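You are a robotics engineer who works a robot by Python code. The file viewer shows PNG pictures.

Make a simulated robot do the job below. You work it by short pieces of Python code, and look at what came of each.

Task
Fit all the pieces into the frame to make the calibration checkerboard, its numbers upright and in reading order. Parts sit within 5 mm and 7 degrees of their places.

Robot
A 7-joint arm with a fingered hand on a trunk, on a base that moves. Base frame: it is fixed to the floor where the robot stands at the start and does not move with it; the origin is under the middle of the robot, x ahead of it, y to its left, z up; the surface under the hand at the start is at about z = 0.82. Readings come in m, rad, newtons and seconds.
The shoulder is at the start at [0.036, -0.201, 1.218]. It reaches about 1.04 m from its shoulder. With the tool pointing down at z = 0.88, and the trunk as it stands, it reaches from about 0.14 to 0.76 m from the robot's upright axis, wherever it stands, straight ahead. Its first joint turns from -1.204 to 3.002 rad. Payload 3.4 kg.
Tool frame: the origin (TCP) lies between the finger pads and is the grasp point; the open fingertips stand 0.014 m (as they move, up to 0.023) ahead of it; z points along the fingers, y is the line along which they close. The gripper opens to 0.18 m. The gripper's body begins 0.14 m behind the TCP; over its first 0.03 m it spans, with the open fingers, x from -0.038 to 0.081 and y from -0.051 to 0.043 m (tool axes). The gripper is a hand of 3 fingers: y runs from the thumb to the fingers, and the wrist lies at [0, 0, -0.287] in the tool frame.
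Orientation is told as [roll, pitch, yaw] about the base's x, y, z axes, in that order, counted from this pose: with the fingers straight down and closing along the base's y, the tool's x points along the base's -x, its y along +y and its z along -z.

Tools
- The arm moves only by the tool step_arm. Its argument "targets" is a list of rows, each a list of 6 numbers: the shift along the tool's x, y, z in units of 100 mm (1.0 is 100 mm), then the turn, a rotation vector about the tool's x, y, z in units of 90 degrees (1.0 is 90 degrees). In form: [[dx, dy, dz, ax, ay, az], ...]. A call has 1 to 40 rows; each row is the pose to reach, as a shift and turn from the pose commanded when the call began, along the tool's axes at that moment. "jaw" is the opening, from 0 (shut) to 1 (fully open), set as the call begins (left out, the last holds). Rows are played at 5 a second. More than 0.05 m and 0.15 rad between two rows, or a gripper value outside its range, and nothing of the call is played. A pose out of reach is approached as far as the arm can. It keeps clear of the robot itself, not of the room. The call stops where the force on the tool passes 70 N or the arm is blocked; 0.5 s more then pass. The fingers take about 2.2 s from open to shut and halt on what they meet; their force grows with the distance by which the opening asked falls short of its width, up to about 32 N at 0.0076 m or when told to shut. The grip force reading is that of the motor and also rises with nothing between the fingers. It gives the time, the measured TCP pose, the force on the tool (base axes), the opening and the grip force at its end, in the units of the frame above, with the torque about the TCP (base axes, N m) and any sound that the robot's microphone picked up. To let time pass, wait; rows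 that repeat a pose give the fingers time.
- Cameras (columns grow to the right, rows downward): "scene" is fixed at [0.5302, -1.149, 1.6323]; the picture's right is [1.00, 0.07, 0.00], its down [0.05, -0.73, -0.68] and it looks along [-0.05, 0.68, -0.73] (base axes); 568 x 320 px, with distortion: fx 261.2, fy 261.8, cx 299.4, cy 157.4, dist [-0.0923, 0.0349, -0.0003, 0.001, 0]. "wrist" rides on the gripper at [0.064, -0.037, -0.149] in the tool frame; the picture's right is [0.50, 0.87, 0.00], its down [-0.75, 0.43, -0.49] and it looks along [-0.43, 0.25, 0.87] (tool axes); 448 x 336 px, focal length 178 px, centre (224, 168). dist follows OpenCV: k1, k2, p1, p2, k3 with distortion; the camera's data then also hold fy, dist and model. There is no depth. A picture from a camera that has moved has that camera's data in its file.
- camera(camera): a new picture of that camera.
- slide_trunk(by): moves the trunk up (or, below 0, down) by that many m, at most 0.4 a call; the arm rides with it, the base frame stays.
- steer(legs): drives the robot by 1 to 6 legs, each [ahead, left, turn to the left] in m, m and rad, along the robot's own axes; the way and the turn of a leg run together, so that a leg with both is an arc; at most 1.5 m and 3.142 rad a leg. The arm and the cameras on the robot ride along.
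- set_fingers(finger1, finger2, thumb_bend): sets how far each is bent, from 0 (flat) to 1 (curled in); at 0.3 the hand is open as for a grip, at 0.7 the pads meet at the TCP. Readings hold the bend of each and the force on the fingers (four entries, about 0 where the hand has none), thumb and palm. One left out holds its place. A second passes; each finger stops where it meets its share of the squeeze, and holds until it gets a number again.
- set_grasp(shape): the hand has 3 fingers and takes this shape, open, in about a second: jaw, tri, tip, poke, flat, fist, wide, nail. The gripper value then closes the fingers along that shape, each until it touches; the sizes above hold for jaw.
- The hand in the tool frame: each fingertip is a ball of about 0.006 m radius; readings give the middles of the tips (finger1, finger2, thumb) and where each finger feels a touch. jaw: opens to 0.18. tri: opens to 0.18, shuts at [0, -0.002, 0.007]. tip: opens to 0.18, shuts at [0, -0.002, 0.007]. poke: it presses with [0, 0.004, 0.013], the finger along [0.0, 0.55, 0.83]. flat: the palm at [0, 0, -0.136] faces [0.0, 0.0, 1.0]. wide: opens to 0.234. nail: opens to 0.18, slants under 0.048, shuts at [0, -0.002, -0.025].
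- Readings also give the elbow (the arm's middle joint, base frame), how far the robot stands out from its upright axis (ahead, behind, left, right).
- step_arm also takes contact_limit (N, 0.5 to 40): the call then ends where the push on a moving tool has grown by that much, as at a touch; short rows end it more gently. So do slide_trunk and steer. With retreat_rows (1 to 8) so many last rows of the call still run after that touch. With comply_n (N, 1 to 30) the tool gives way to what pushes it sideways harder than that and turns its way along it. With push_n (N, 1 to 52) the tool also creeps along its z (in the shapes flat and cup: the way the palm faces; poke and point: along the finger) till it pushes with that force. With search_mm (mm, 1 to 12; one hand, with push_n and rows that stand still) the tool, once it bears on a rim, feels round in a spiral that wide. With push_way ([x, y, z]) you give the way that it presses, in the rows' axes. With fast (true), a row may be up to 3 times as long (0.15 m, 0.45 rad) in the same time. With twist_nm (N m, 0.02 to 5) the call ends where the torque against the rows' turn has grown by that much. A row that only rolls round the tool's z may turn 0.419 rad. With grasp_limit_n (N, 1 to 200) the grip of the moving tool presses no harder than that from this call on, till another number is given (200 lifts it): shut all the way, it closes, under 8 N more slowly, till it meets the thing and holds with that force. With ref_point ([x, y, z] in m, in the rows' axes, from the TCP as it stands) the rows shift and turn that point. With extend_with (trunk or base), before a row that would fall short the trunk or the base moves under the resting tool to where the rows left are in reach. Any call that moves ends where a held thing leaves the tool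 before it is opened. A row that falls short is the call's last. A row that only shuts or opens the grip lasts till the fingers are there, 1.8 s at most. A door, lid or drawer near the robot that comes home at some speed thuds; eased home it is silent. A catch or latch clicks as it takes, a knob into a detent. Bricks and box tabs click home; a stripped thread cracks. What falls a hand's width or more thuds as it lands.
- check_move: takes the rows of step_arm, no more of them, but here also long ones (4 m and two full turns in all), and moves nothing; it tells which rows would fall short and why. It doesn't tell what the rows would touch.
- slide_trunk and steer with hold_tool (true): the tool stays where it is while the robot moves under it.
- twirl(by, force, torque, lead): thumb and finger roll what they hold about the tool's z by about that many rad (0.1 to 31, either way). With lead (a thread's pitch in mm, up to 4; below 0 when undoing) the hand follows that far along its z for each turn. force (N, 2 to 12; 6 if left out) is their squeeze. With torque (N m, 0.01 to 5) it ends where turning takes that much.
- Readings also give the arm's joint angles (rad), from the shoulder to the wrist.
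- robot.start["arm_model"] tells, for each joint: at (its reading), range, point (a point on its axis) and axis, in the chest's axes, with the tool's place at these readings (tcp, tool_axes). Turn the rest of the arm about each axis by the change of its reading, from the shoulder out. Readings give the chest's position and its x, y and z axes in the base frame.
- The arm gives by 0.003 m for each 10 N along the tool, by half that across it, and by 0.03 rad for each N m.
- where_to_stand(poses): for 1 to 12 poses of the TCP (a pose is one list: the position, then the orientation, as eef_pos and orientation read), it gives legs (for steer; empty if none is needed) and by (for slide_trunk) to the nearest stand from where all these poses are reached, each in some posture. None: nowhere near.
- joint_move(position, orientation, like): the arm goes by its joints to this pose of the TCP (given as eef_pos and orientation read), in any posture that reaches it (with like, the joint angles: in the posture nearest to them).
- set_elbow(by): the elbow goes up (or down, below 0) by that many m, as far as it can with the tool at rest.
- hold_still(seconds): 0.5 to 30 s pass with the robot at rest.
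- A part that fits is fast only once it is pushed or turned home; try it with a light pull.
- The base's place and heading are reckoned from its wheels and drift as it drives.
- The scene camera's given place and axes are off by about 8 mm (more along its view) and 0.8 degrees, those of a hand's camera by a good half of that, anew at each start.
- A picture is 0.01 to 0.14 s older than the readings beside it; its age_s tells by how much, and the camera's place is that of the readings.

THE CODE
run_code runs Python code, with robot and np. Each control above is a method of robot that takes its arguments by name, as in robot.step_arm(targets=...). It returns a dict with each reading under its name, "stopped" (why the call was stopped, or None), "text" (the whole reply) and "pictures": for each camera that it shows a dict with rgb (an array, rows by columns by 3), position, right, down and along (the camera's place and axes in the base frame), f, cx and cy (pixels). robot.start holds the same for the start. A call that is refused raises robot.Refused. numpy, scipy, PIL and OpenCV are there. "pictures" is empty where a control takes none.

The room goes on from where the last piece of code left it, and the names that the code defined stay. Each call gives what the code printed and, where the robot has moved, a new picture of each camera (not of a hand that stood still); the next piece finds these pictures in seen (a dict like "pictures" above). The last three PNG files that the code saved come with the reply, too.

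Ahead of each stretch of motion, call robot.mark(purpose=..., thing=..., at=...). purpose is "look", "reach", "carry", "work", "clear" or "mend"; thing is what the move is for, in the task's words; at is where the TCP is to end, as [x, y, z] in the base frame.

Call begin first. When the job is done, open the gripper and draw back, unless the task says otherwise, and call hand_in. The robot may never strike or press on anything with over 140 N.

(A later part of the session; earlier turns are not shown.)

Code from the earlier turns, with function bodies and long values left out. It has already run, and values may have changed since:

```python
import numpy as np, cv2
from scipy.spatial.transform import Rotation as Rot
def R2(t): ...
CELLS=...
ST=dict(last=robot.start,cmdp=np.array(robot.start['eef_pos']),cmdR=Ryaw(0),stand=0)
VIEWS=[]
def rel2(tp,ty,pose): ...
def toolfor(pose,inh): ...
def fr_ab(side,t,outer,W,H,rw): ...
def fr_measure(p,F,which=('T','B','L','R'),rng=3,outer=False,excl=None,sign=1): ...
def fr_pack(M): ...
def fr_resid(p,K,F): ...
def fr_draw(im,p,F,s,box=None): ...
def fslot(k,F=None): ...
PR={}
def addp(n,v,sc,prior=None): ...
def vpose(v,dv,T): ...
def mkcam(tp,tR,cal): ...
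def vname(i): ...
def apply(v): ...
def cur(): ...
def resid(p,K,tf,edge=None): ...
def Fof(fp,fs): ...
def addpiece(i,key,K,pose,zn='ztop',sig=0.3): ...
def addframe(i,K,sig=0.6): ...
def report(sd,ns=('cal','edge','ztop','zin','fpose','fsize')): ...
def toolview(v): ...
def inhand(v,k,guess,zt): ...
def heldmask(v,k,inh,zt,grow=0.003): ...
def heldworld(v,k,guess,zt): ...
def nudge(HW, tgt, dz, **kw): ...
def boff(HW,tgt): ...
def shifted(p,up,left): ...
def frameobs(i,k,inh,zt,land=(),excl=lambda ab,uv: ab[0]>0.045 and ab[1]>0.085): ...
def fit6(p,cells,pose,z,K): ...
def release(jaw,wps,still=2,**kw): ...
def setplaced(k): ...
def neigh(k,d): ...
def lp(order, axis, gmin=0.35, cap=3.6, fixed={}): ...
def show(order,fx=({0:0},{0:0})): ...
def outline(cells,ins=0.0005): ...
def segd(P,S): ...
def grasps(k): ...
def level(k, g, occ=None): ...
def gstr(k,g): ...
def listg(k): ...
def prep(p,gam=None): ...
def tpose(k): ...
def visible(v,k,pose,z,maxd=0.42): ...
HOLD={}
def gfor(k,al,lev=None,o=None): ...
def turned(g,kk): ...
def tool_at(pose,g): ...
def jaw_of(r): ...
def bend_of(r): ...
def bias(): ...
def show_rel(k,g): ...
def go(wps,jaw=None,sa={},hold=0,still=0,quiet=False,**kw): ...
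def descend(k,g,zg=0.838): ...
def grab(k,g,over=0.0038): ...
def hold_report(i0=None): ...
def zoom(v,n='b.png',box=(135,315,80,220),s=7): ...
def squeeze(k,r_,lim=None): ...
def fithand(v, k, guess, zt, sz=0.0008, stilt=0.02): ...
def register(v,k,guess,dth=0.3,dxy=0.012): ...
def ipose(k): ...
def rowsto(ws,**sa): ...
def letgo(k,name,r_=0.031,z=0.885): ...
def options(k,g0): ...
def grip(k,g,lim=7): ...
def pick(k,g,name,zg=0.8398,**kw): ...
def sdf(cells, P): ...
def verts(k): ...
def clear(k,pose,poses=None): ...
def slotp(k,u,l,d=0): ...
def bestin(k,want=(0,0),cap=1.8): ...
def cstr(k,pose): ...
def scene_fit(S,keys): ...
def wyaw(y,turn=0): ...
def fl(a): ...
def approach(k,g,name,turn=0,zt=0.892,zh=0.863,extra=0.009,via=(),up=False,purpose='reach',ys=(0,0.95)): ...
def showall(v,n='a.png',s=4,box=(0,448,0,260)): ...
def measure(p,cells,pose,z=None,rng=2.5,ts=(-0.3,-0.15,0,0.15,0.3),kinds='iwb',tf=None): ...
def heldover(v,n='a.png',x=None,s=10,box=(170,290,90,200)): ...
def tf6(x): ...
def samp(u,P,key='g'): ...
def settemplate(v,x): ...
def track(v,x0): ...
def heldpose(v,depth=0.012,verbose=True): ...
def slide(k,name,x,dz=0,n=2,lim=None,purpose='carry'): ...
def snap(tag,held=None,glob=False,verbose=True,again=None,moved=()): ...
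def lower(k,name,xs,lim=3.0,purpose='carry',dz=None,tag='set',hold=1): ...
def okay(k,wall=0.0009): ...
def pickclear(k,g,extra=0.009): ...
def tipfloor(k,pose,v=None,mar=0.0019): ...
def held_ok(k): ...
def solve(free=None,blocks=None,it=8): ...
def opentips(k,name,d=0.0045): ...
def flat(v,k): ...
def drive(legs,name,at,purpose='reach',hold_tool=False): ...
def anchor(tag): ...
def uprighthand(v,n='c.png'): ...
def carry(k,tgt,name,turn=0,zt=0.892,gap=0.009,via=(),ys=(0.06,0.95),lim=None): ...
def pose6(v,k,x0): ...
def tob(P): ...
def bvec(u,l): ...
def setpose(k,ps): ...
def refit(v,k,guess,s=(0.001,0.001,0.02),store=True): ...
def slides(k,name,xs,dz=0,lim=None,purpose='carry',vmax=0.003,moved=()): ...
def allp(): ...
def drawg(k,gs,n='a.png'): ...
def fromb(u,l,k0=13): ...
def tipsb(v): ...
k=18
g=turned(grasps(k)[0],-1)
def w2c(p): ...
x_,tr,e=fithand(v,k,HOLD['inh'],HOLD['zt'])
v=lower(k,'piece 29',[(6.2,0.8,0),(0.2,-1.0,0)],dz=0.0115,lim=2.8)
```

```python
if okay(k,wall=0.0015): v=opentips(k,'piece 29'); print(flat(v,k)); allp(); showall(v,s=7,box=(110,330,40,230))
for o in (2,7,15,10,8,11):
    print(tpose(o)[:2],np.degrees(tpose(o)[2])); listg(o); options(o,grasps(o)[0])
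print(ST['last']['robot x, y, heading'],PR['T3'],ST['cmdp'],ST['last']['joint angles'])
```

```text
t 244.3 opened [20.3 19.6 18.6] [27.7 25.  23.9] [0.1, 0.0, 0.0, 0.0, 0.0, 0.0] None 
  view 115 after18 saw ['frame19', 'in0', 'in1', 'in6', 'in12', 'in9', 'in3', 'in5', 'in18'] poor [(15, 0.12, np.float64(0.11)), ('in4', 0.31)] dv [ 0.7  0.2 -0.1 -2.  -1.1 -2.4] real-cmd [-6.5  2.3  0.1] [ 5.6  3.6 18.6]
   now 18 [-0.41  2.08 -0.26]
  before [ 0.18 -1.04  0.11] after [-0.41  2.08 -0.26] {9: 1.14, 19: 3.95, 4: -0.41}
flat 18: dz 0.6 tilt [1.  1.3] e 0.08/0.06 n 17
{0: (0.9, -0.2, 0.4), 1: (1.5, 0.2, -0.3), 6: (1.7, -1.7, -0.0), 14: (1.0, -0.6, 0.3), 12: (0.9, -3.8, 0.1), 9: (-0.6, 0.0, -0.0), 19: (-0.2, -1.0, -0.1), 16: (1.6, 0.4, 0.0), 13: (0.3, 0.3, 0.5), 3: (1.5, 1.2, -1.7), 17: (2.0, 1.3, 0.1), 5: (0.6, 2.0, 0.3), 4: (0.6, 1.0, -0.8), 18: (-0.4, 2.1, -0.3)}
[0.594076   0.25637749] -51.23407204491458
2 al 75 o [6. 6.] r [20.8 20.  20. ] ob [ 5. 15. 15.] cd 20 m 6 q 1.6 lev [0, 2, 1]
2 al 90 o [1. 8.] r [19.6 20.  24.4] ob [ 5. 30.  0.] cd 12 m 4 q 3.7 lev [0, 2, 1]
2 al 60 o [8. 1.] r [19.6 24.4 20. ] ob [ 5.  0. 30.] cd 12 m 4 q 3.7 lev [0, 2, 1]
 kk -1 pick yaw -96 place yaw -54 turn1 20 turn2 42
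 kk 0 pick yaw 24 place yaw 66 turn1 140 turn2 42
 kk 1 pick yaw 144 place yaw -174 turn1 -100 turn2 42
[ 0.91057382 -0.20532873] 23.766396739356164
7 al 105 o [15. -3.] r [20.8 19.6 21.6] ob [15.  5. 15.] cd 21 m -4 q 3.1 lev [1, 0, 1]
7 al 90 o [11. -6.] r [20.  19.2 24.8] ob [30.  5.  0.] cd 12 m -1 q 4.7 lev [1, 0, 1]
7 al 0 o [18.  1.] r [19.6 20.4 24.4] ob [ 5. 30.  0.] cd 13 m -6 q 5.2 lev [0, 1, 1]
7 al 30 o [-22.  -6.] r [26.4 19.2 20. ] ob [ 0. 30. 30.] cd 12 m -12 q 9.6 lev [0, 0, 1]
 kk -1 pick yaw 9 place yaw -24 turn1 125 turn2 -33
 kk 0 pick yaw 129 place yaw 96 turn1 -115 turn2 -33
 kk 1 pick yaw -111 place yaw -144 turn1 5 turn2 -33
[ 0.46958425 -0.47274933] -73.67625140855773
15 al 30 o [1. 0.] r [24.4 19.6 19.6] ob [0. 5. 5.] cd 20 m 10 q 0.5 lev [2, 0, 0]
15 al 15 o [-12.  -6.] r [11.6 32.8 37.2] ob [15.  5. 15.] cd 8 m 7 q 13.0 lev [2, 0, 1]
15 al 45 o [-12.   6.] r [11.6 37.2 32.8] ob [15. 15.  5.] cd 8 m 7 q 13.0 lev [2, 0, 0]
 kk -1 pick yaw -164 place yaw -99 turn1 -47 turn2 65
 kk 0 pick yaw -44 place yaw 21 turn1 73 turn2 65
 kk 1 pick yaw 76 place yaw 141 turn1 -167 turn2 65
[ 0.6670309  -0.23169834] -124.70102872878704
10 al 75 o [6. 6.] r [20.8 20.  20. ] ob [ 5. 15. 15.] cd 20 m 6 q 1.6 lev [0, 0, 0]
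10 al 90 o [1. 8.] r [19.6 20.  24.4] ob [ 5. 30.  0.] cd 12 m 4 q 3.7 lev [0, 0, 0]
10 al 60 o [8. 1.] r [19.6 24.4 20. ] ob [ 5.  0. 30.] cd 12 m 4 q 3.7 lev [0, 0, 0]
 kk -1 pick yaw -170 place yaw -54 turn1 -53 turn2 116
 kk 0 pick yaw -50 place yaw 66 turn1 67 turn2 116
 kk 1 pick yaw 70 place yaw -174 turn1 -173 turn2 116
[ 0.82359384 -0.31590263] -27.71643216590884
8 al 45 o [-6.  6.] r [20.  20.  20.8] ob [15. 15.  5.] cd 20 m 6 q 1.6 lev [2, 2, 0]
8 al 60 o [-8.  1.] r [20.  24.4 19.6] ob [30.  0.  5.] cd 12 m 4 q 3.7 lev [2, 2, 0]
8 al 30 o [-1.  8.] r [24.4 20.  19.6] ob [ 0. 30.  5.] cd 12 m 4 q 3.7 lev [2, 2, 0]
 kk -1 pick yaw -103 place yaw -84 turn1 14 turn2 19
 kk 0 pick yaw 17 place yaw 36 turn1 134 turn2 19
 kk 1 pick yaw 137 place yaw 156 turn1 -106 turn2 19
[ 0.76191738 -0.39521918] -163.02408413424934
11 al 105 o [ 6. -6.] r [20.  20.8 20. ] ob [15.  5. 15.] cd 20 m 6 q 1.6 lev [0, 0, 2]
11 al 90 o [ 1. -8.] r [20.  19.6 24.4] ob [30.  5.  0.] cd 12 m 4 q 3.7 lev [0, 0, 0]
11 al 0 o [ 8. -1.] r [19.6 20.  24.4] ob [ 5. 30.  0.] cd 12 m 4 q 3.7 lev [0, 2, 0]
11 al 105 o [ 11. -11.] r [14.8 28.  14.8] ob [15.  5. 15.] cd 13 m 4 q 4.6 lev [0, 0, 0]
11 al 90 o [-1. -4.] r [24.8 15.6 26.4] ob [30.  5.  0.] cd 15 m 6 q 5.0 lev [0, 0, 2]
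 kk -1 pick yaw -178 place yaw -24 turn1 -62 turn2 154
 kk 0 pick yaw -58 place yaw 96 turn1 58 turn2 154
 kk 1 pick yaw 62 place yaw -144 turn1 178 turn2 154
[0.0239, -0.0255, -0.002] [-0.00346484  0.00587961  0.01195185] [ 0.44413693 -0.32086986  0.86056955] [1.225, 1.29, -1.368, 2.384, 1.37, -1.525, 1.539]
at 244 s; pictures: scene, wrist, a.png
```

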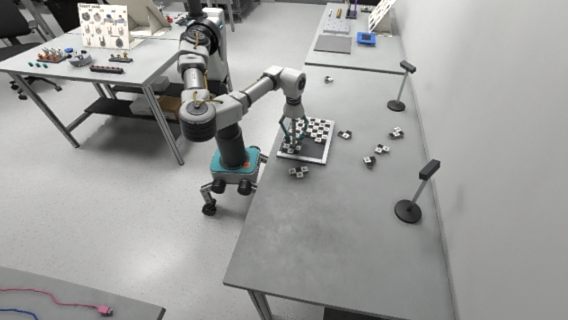

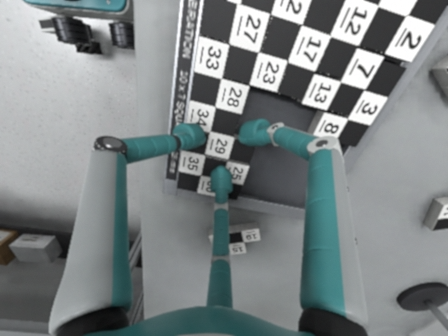

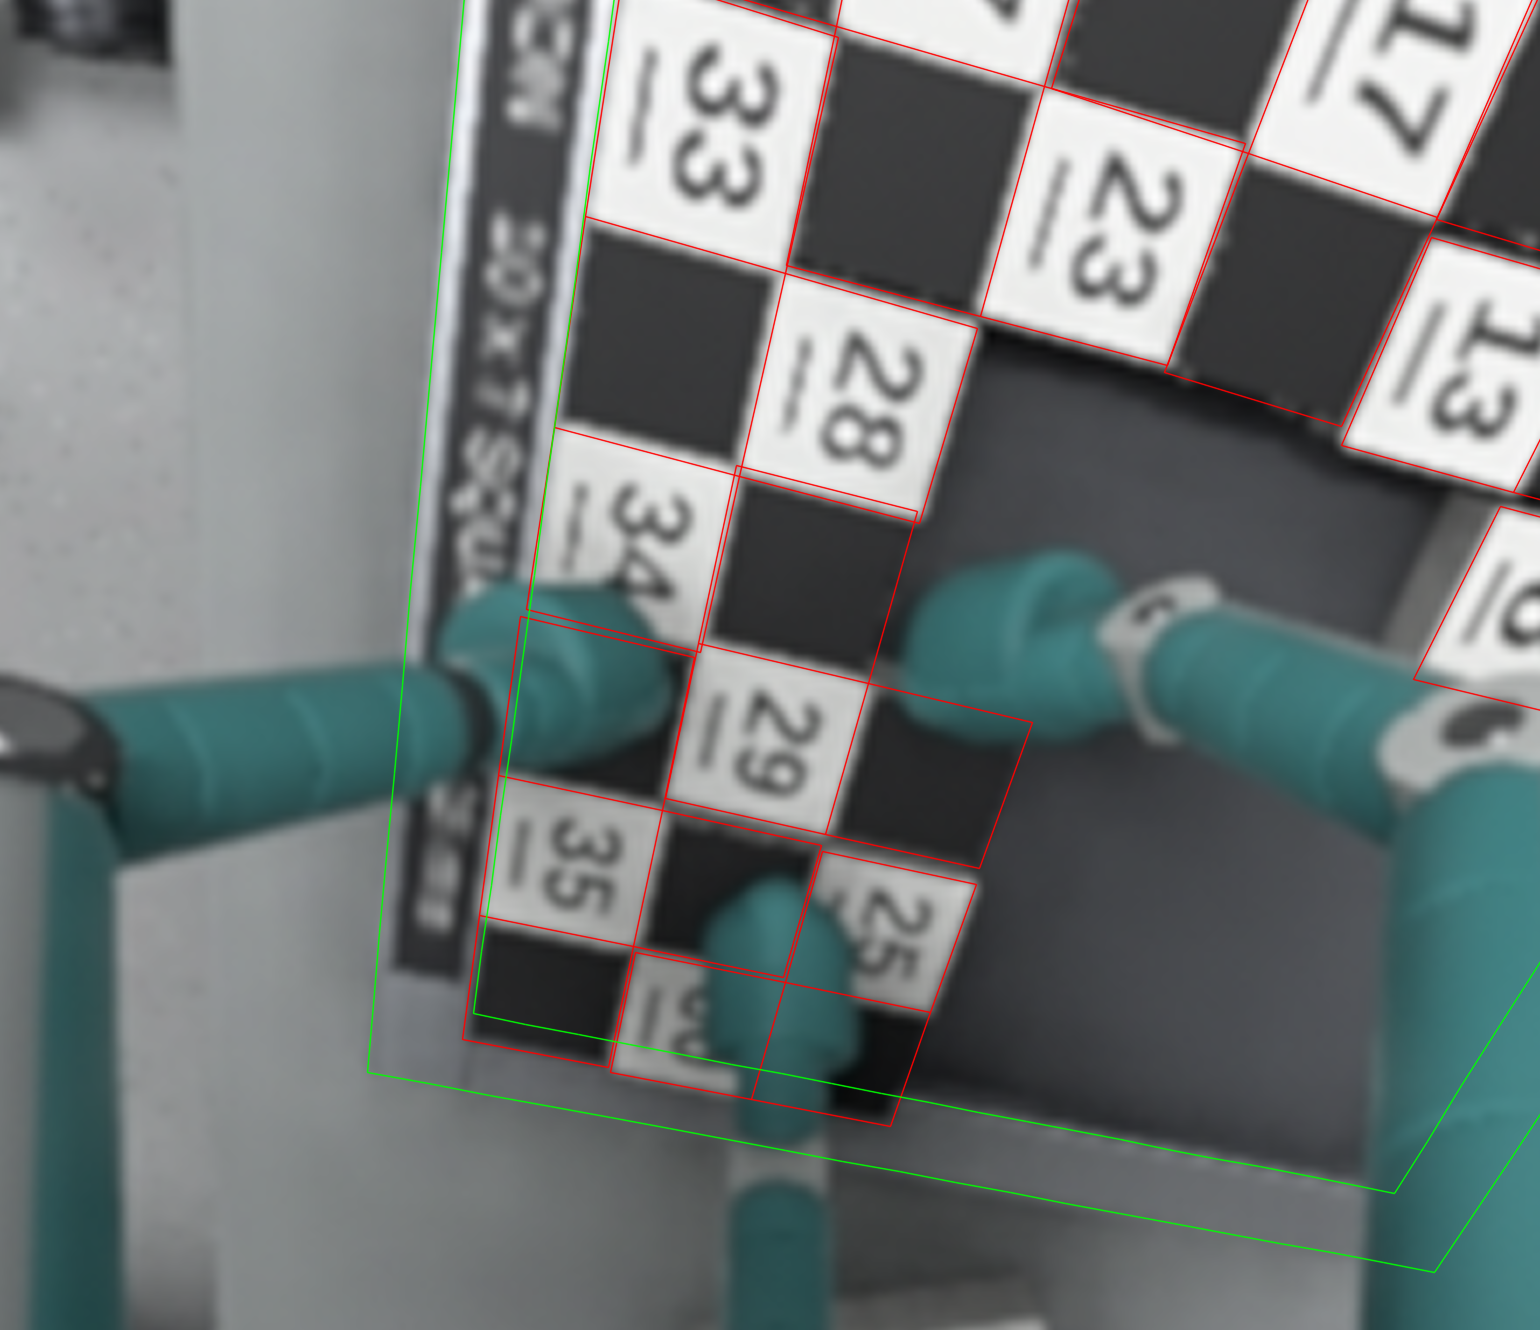

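```python
print(tipsb(v))
rr=0.0105; dy=np.radians(-35); Rn=Rot.from_euler('z',dy).as_matrix()@v['R']; off=Rn@np.array([-rr*0.866,rr*0.5,0.0068])
c=ST['cmdp'].copy(); zt_=0.8448-off[2]+bias()[2]
a=w2c(fromb(38,-132)-off[:2]); b=w2c(fromb(38,-135.5)-off[:2])
for f in ([rr*0.866,rr*0.5],[-rr*0.866,rr*0.5],[0,-rr]):
    q=fromb(38,-132)-off[:2]+(Rn@np.r_[f,0.007])[:2]; print({o:round(float(sdf(CELLS[o],((q-ipose(o)[:2])@R2(ipose(o)[2]))[None])[0])*1000,1) for o in (5,4,18,3)})
robot.mark(purpose='mend',thing='piece 29',at=fl([b[0],b[1],zt_]))
r=go([(c[0],c[1],c[2]+0.010),(a[0],a[1],c[2]+0.010),(a[0],a[1],zt_+0.0095,dy)],jaw=jaw_of(rr),blend=0.008,vmax=0.016,yawspan=(0.1,0.9))
v=snap('push18'); print(tipsb(v)); allp(); showall(v,s=7,box=(110,330,40,230))
```

```text
[[34.2, -141.4, 53.6], [19.3, -185.3, 54.1], [-8.6, -154.3, 53.7]]
{5: 23.4, 4: 27.2, 18: 28.1, 3: 22.4}
{5: 34.6, 4: 15.4, 18: 13.8, 3: 36.2}
{5: 16.6, 4: 10.2, 18: 14.5, 3: 22.4}
t 246.4 rows 9 stop None pos [0.4714, -0.2895, 0.8624] ori [-0.008, 0.002, -2.635] F [0.9, 0.8, 0.9] ff [0.0, 0.1, 0.0, 0.0, 0.0, 0.1] q [1.246, 1.155, -1.361, 2.309, 1.37, -1.569, 2.201] 
  view 116 push18 saw ['frame11', 'in1', 'in6', 'in12', 'in9', 'in19', 'in3', 'in17', 'in5', 'in4'] poor [(15, 0.12, np.float64(0.12)), ('in13', 0.33)] dv [ 0.6  0.   0.2 -2.9  0.4 -2.5] real-cmd [-8.3  3.2  1. ] [ 4.1  3.2 18.4]
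[[49.9, -120.0, 54.9], [37.2, -132.0, 54.7], [33.5, -113.8, 55.6]]
{0: (0.9, -0.2, 0.4), 1: (1.5, 0.2, -0.3), 6: (1.7, -1.7, -0.0), 14: (1.0, -0.6, 0.3), 12: (0.9, -3.8, 0.1), 9: (-0.6, 0.0, -0.0), 19: (-0.2, -1.0, -0.1), 16: (1.6, 0.4, 0.0), 13: (0.3, 0.3, 0.5), 3: (1.5, 1.2, -1.7), 17: (2.0, 1.3, 0.1), 5: (0.6, 2.0, 0.3), 4: (0.7, 1.3, -0.4), 18: (-0.4, 2.1, -0.3)}
at 246 s; pictures: scene, wrist, a.png
```

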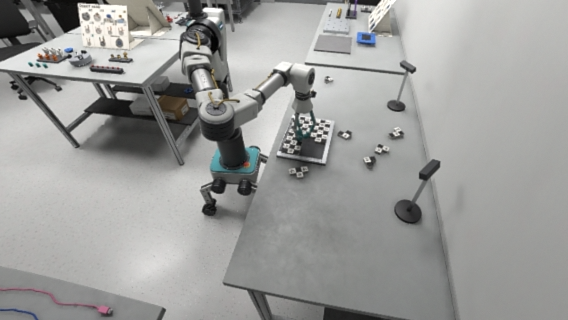

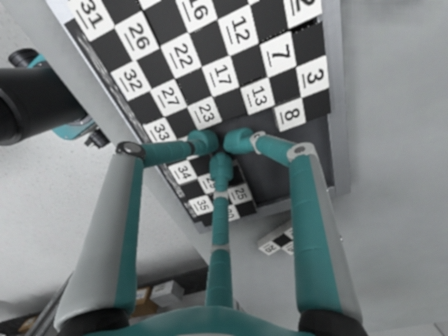

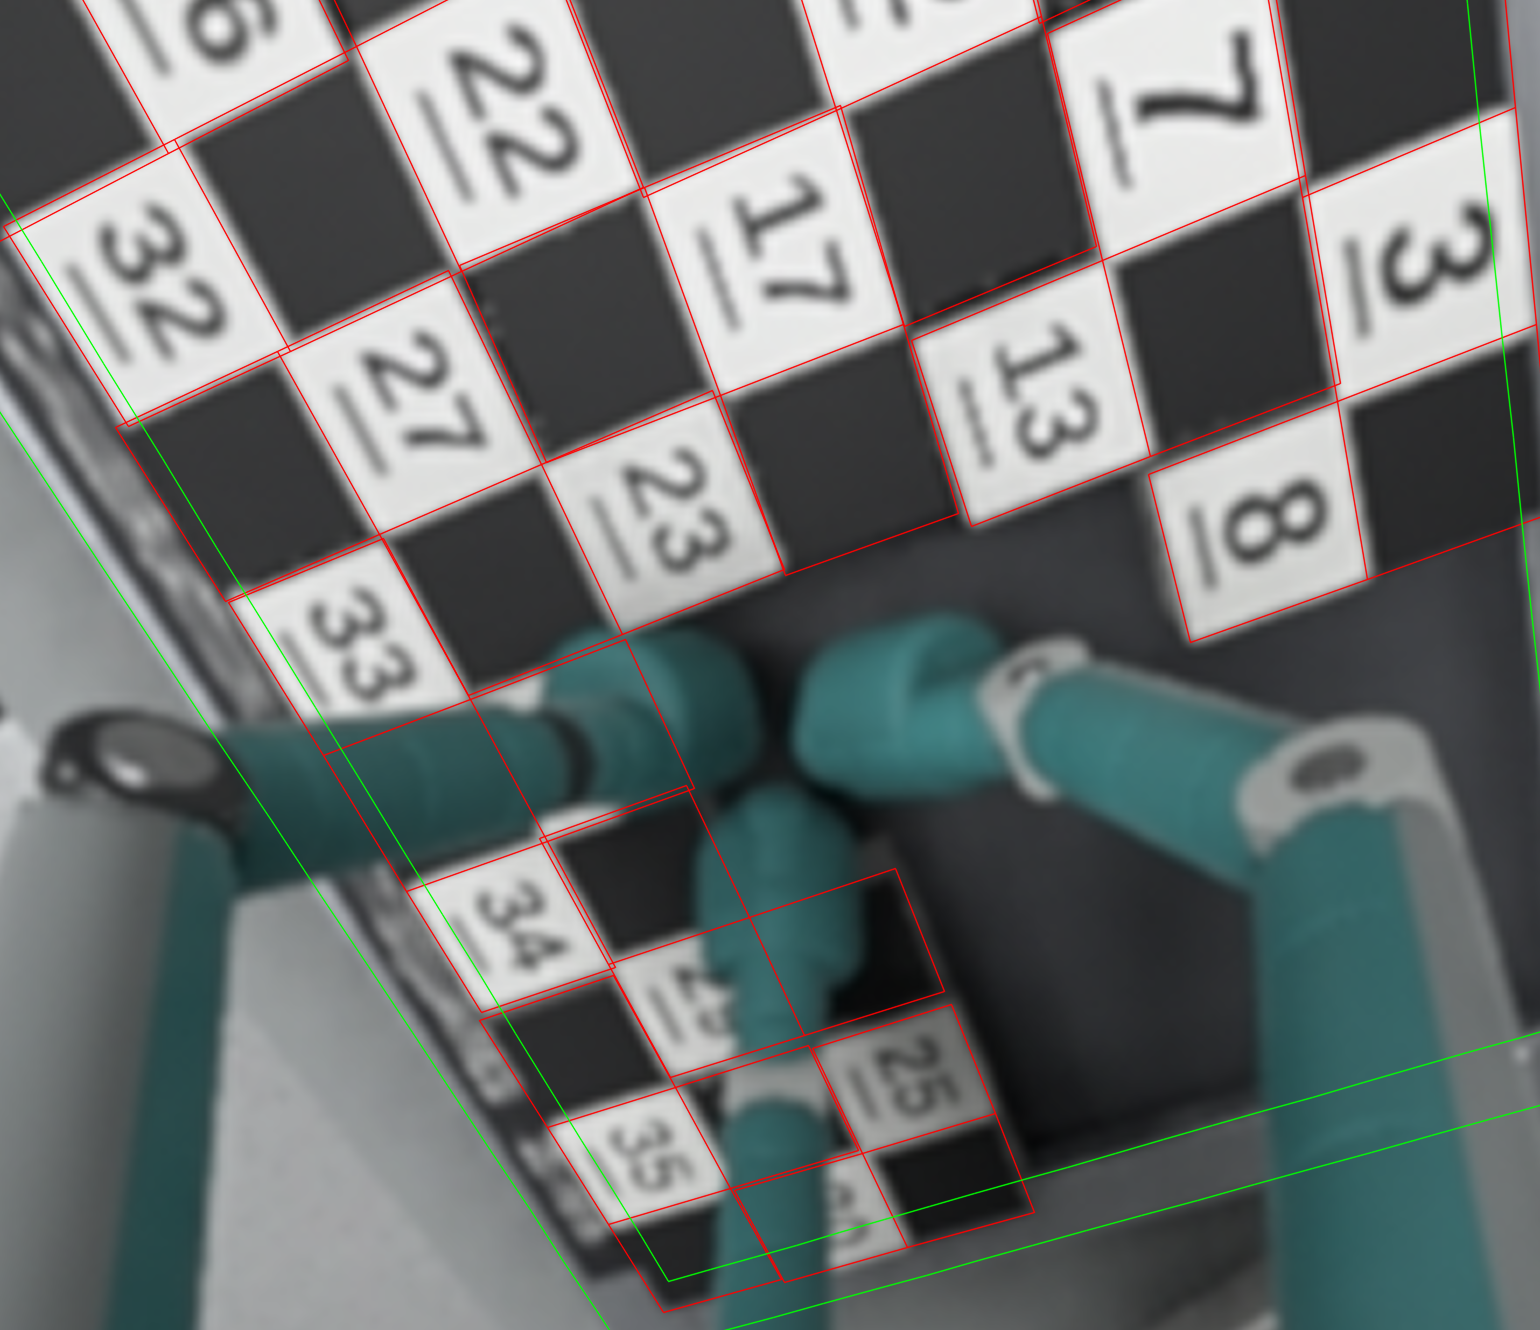

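```python
c=ST['cmdp'].copy(); d=bvec(2.8,-2); e_=bvec(2.8,-11.6); z=c[2]-0.0098
r=go([(c[0]+d[0],c[1]+d[1],z),(c[0]+e_[0],c[1]+e_[1],z,0)],vmax=0.004,blend=0.004,nmin=3,sa=dict(contact_limit=2.8))
v=snap('push18b'); print(tipsb(v)); refit(v,18,(-0.2,-1,0),s=(0.001,0.002,0.04)); allp(); showall(v,s=7,box=(110,330,40,270))
print(r['text'])
```

```text
t 248.4 rows 7 stop None pos [0.4743, -0.3004, 0.8525] ori [-0.008, 0.003, -2.633] F [-0.2, -0.3, -0.6] ff [0.1, 0.6, 0.1, 0.0, 0.1, 0.0] q [1.222, 1.175, -1.368, 2.29, 1.347, -1.541, 2.164] 
  view 117 push18b saw [15, 'frame13', 'in1', 'in6', 'in12', 'in9', 'in19', 'in3', 'in17', 'in5', 'in4', 'in18'] poor [('in13', 0.32)] dv [ 0.3 -0.4 -1.  -3.1  0.5 -3.8] real-cmd [-6.9  3.6 -0.7] [ 4.4  1.4 20.2]
   now 18 [-0.11 -1.12 -0.79]
[[53.9, -131.0, 43.4], [40.6, -141.4, 44.2], [37.4, -124.9, 44.0]]
refit 18 [-0.12 -1.11 -0.72] n 15 e 0.06 sd [0.14 0.19 0.83]
{0: (0.9, -0.2, 0.4), 1: (1.5, 0.2, -0.3), 6: (1.7, -1.7, -0.0), 14: (1.0, -0.6, 0.3), 12: (0.9, -3.8, 0.1), 9: (-0.6, -0.0, -0.1), 19: (-0.2, -1.0, -0.1), 16: (1.6, 0.4, 0.0), 13: (0.3, 0.3, 0.5), 3: (1.5, 1.2, -1.7), 17: (2.0, 1.3, 0.1), 5: (0.6, 2.0, 0.3), 4: (0.6, 1.3, -0.4), 18: (-0.1, -1.1, -0.7)}
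time_s: 248.4
eef_pos: [0.4743, -0.3004, 0.8525]
orientation: [-0.008, 0.003, -2.633]
ft_force: [-0.2, -0.3, -0.6]
moment: [-0.01, 0.03, 0.0]
opening: 0.0073
grip_force: 0.1
shape: jaw
bend: [0.68, 0.69, 0.68]
finger forces: [0.1, 0.6, 0.1, 0.0, 0.1, 0.0]
fingertips: [[0.0087, 0.0045, 0.0071], [-0.0082, 0.0042, 0.0063], [-0.0003, -0.0106, 0.0065]]
touch: [-, [-0.0148, 0.0134, 0.0081], -]
joint angles: [1.222, 1.175, -1.368, 2.29, 1.347, -1.541, 2.164]
elbow: [0.2246, -0.5676, 1.1555]
joints allow a turn about the tool's z of: [0.873, -5.061]
trunk travel left (down, up): [-0.328, 0.214]
robot x, y, heading: [0.0239, -0.0255, -0.002]
stands out: [0.515, 0.266, 0.251, 0.622]
chest position: [0.0423, -0.0306, 1.2209]
chest axes: [[0.9986, -0.0026, -0.0529], [0.0029, 1.0, 0.005], [0.0529, -0.0051, 0.9986]]
at 248 s; pictures: scene, wrist, a.png
```

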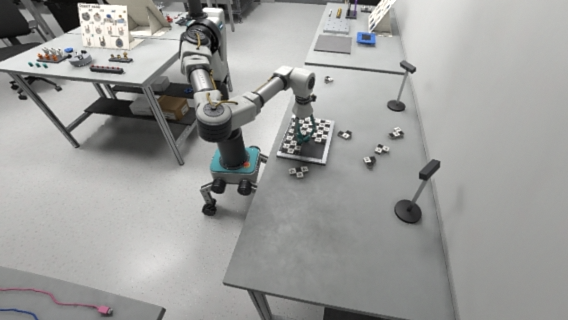

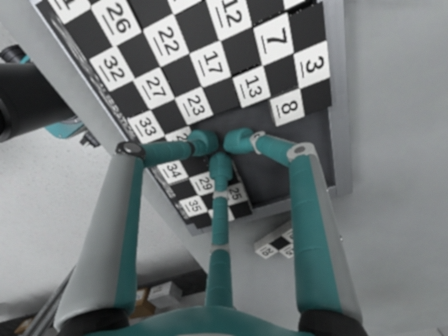

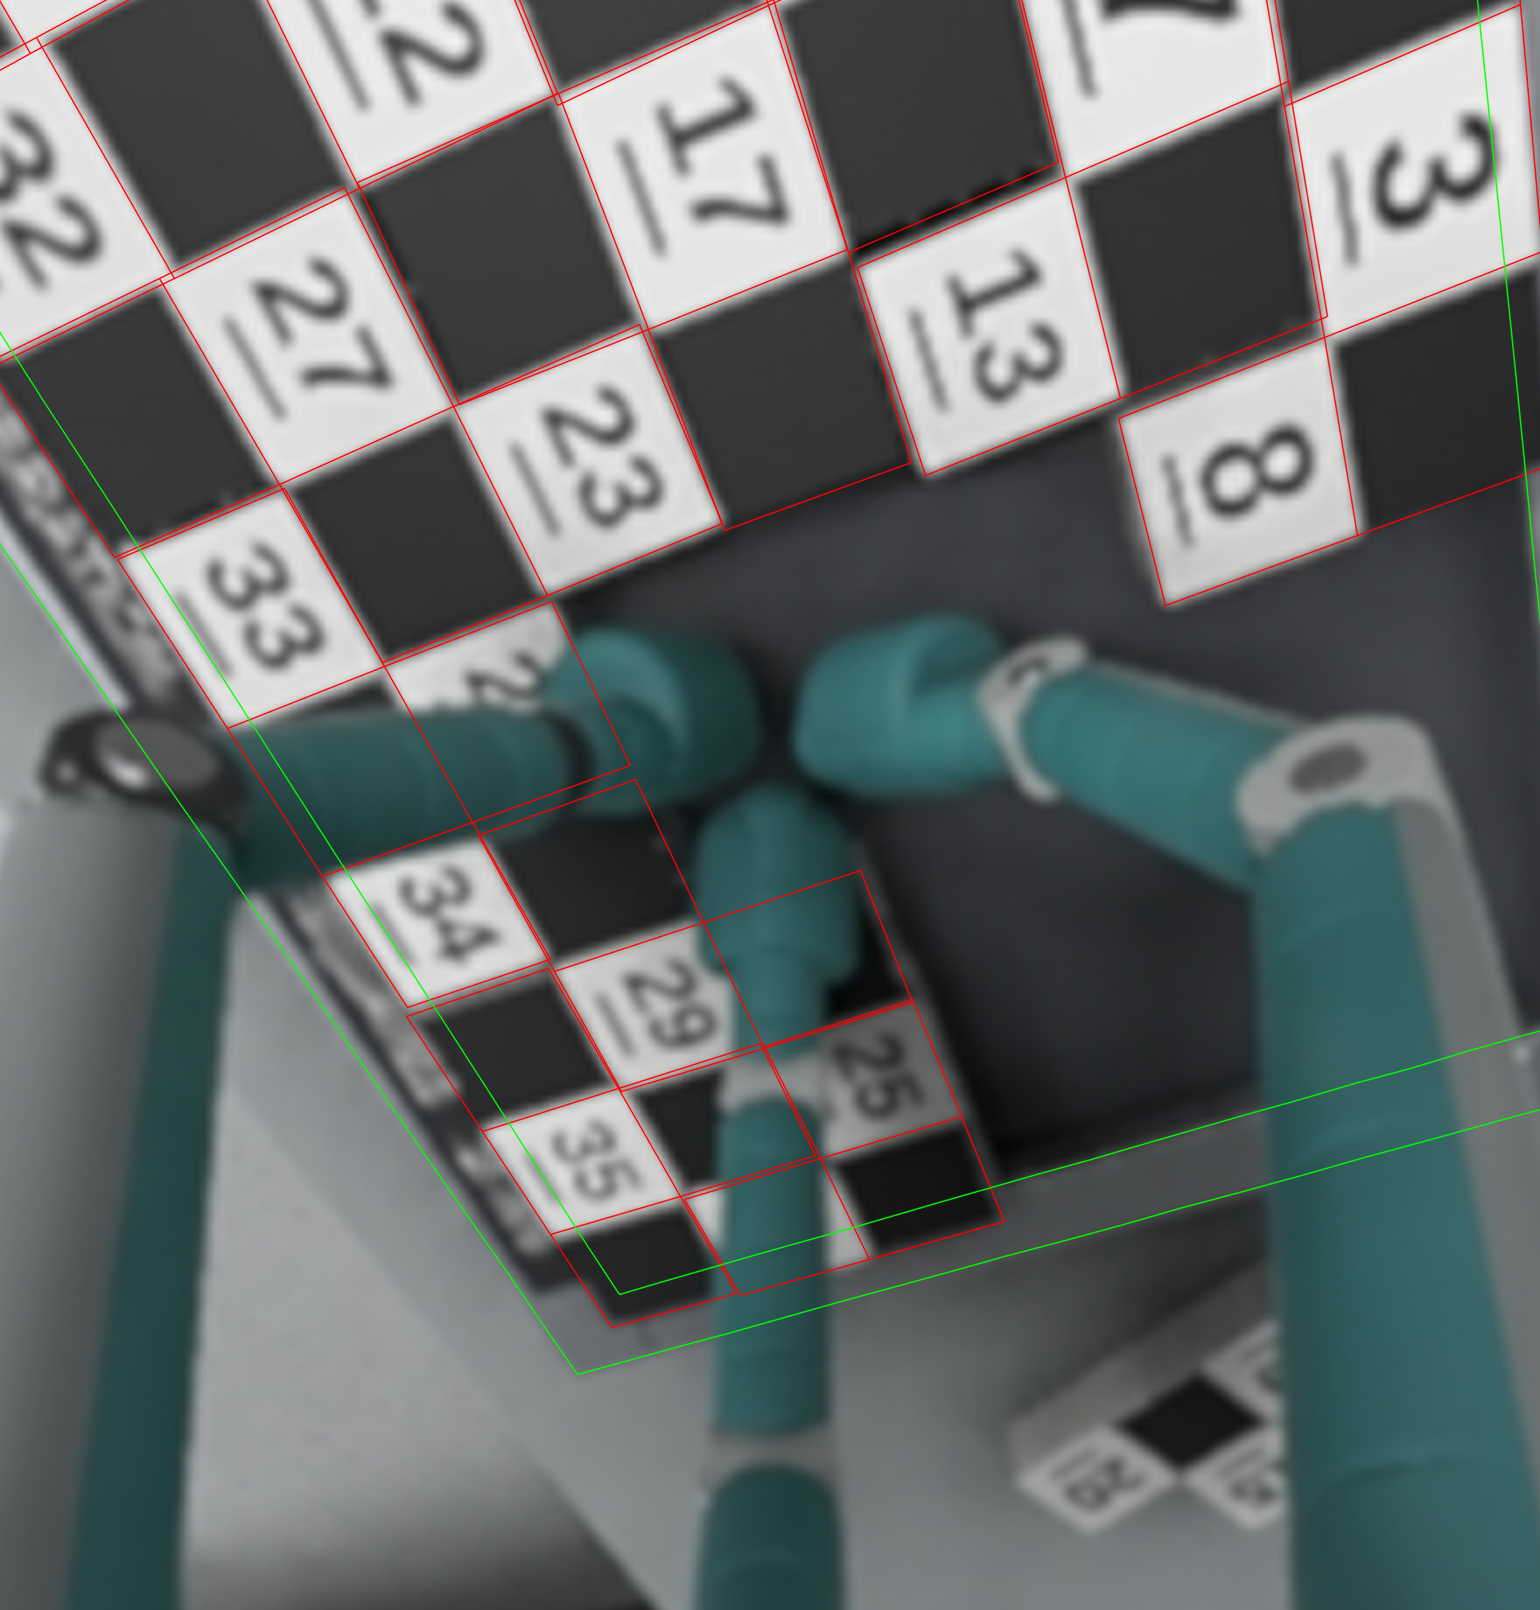

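```python
c=ST['cmdp'].copy(); d=bvec(2,4)
robot.mark(purpose='clear',thing='piece 29',at=fl([c[0]+d[0],c[1]+d[1],0.905]))
r=go([(c[0]+d[0],c[1]+d[1],c[2]+0.008),(c[0]+d[0],c[1]+d[1],0.905,0)],nmin=3,blend=0.005)
v=snap('lift18'); allp()
r=drive([[0.17,0.235,0]],'piece 4',[c[0]+0.17,c[1]+0.235,0.905])
v=anchor('standB'); showall(v); allp()
```

```text
t 249.5 rows 3 stop None pos [0.4777, -0.2985, 0.906] ori [-0.008, 0.003, -2.633] F [-0.2, 0.3, 0.0] ff [0.0, 0.0, 0.0, 0.0, 0.0, 0.1] q [1.304, 1.171, -1.292, 2.307, 1.47, -1.639, 2.178] 
  view 118 lift18 saw [15, 'frame21', 'in0', 'in1', 'in6', 'in12', 'in9', 'in13', 'in3', 'in5', 'in4'] poor [('in17', 0.37)] dv [ 0.   0.  -0.6 -3.2 -1.5 -2.9] real-cmd [-6.4  2.6 -0.4] [ 3.9 -0.4 20.5]
{0: (0.8, -0.2, 0.4), 1: (1.5, 0.2, -0.3), 6: (1.7, -1.7, -0.0), 14: (1.0, -0.6, 0.3), 12: (0.9, -3.8, 0.1), 9: (-0.6, -0.0, 0.0), 19: (-0.2, -1.0, -0.1), 16: (1.6, 0.4, 0.0), 13: (0.3, 0.3, 0.4), 3: (1.5, 1.2, -1.7), 17: (2.0, 1.3, 0.1), 5: (0.6, 2.0, 0.3), 4: (0.6, 1.2, -0.4), 18: (-0.1, -1.1, -0.7)}
t 252.1 stop None pos [0.65, -0.0658, 0.9062] ori [-0.008, 0.002, -2.635] base [0.1967, 0.2085, -0.007] chest [0.2158, 0.2012, 1.2203] q [1.306, 1.171, -1.292, 2.306, 1.471, -1.639, 2.176]
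  shift [-0.8 -1.6  0. ]
  view 119 standB saw [8, 'in1', 'in14', 'in16', 'in13'] poor [(10, 0.08, np.float64(0.1))] dv [ 0.   0.  -0.7 -0.2 -0.6  0. ] real-cmd [-9.2  5.4 -0.1] [ 6.7  1.3 30.1]
T4 [-2.9, 7.15, 15.53] +- [0.92, 0.86, 2.33]
{0: (0.8, -0.2, 0.3), 1: (1.5, 0.3, -0.3), 6: (1.7, -1.7, -0.1), 14: (0.9, -0.5, 0.2), 12: (0.9, -3.9, 0.0), 9: (-0.7, -0.1, 0.0), 19: (-0.4, -0.9, -0.1), 16: (1.6, 0.5, -0.0), 13: (0.2, 0.5, 0.4), 3: (1.4, 1.2, -1.7), 17: (1.9, 1.4, 0.1), 5: (0.6, 2.0, 0.2), 4: (0.5, 1.2, -0.4), 18: (-0.1, -1.0, -0.8)}
at 252 s; pictures: scene, wrist, a.png
```

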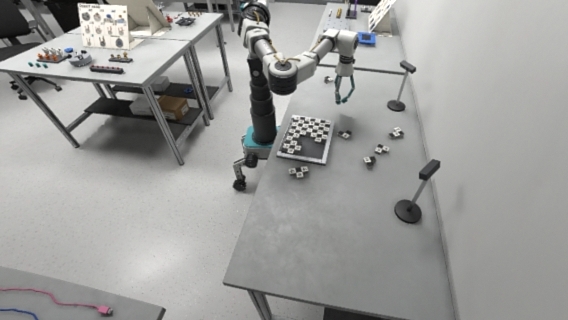

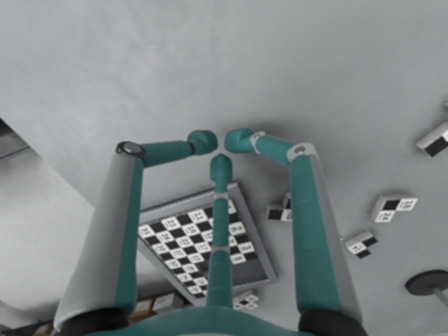

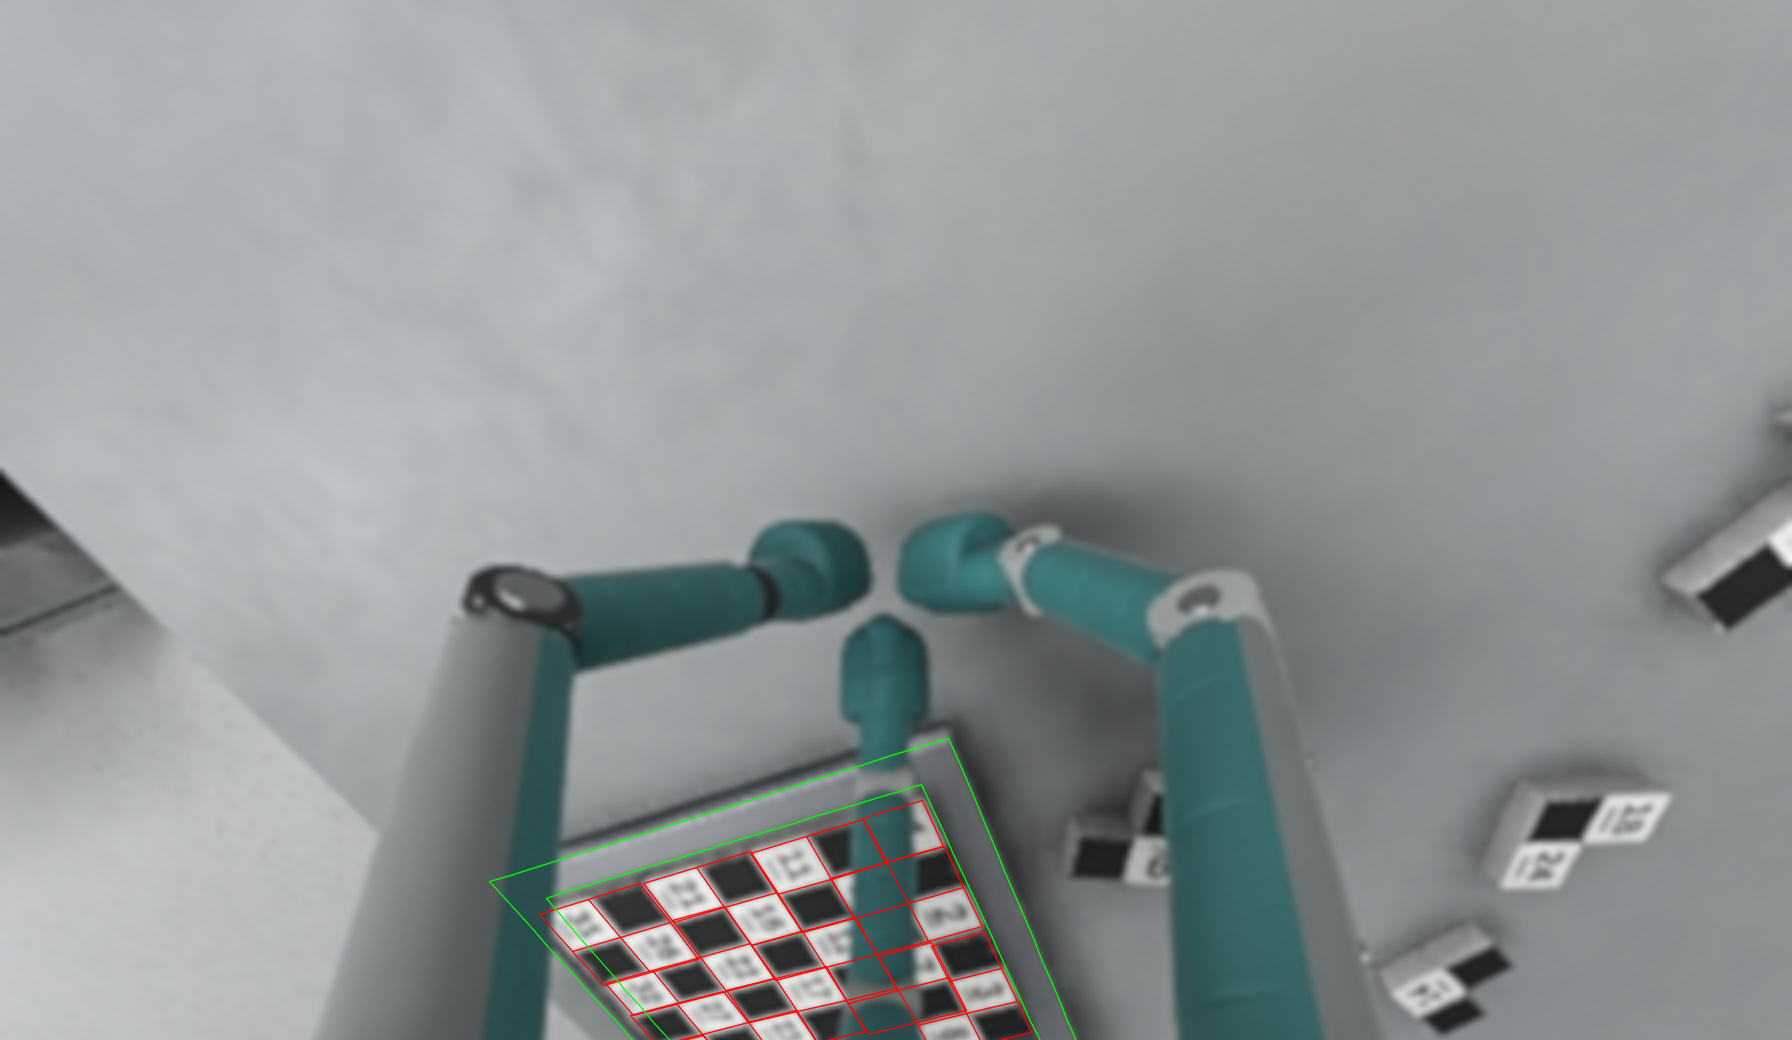

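```python
k=2; g=turned(grasps(k)[0],-1); print(pickclear(k,g),g['rr'])
v=pick(k,g,'piece 4')
if held_ok(k): uprighthand(v)
```

```text
{} [0.02   0.02   0.0208]
t 254.9 rows 11 stop None pos [0.6101, 0.2474, 0.8652] ori [-0.001, 0.008, -1.695] F [0.1, 0.3, -0.6] ff [0.1, 0.0, 0.0, 0.1, 0.0, 0.0] q [1.323, 0.408, -1.491, 2.206, 1.323, -1.695, 1.892] 
  view 120 hover2 saw [2] poor [] dv [ 1.  -0.6  0.1 -0.  -0.3  0.2] real-cmd [-15.9   4.1   2.3] [ 7.1  0.4 30.7]
  tool off grasp pose mm [-1.8 -0.7] deg 0.0 z 0.8655
t 256.1 rows 4 stop None pos [0.6106, 0.2486, 0.8409] ori [-0.003, 0.008, -1.695] F [0.2, 0.5, 0.1] ff [0.0, 0.1, 0.0, 0.0, 0.1, 0.0] q [1.286, 0.407, -1.525, 2.185, 1.265, -1.669, 1.876] 
  view 121 down2 saw [2] poor [] dv [ 0.7 -0.6  0.2  0.1 -0.2 -0.1] real-cmd [-17.3   4.7   3.2] [ 7.9  1.5 31.6]
  tool off grasp pose mm [-1.4  0.6] deg 0.0 z 0.8407
t 257.1 grip 7.3 [6.1, 5.5, 0.0, 0.0, 6.8, 0.0] open 0.0274 tips [[0.0169, 0.0094, 0.0068], [-0.018, 0.0096, 0.0067], [-0.0006, -0.019, 0.0063]] touch [[0.0134, 0.0065, 0.007], [-0.0149, 0.0075, 0.0075], [-0.0004, -0.0161, 0.0064]] r [19.3 20.4 19. ] F [0.0, 0.4, 0.1]
  view 122 grip2 saw [] poor [] dv [0. 0. 0. 0. 0. 0.] real-cmd [-17.4   4.6   3.4] [ 8.   1.4 31.6]
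  in hand [ 0.39 -7.26] 44.9 e 0.12 | 6dof [ 0.02 -7.12 -5.28] [44.09 -1.58 -0.79] 0.048 zt -5.7 n 30 moved [-0.  -0.3 -0.1]
  held [ 0.3  -7.14 -5.76] [44.38, -1.41, -0.12] [-0.98  0.3 ] e 0.05 | off slot (up,left,deg) [-51.57 577.68 -42.65] bottom over tops [-24.3 -23.2] tips [-17.6 -17.5 -17.1]
at 257 s; pictures: scene, wrist, c.png
```

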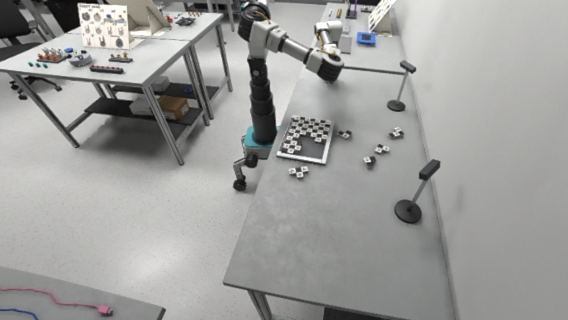

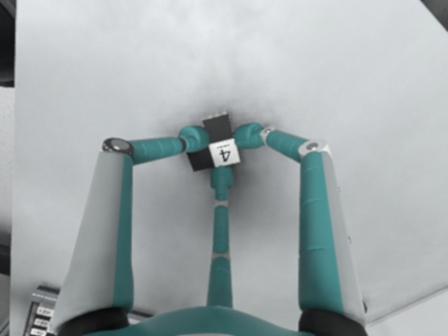

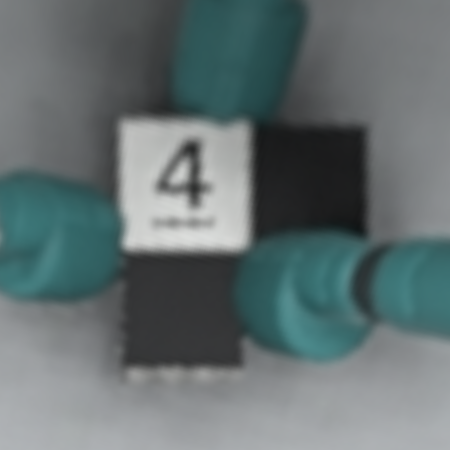

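```python
print(cstr(k,slotp(k,-2.2,-7.5,0)))
v=carry(k,slotp(k,-2.2,-7.8,0),'piece 4',gap=0.008,via=[(0.635,-0.02,0.892)]); showall(v,s=7,box=(110,330,40,230)); allp(); print(PR['T4'])
```

```text
{'T': 3.52, 12: 4.6}
t 261.2 rows 18 stop None pos [0.5599, -0.3334, 0.8738] ori [0.002, 0.002, -0.956] F [0.0, 0.7, -0.2] ff [6.1, 5.6, 0.0, 0.0, 7.5, 0.0] q [1.227, 1.742, -1.377, 2.15, 1.513, -1.37, -0.197] 
  view 123 carry2 saw [11, 8, 15, 'frame18', 'inone', 'in0', 'in1', 'in6', 'in14', 'in12', 'in19', 'in16', 'in3'] poor [] dv [-0.2 -0.3 -0.5 -1.8  1.4 -0. ] real-cmd [-1.8  1.8  0. ] [ 0.8  0.3 25.7]
   now 19 [ 0.15 -0.62 -1.01]
  held [ 0.03 -7.01 -5.35] [44.29, -1.16, -0.45]  e 0.05 | off slot (up,left,deg) [ 1.38 -9.3  -0.42] bottom over tops [ 8.7 10.1] tips [15.1 14.8 15.6]
  gaps {'T': -0.21, 12: 6.19} [[0.0169, 0.0094, 0.0068], [-0.0169, 0.0104, 0.0071], [-0.0006, -0.019, 0.0063]]
{0: (0.9, -0.2, 0.3), 1: (1.5, 0.3, -0.3), 6: (1.7, -1.7, -0.1), 14: (0.9, -0.5, 0.2), 12: (0.9, -3.9, 0.0), 9: (-0.7, -0.1, 0.0), 19: (0.2, -0.6, -1.0), 16: (1.6, 0.5, -0.0), 13: (0.2, 0.5, 0.4), 3: (1.4, 1.2, -1.7), 17: (1.9, 1.4, 0.1), 5: (0.6, 2.0, 0.2), 4: (0.5, 1.2, -0.4), 18: (-0.1, -1.0, -0.8)}
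[-0.00290207  0.00715502  0.01530033]
at 261 s; pictures: scene, wrist, a.png
```

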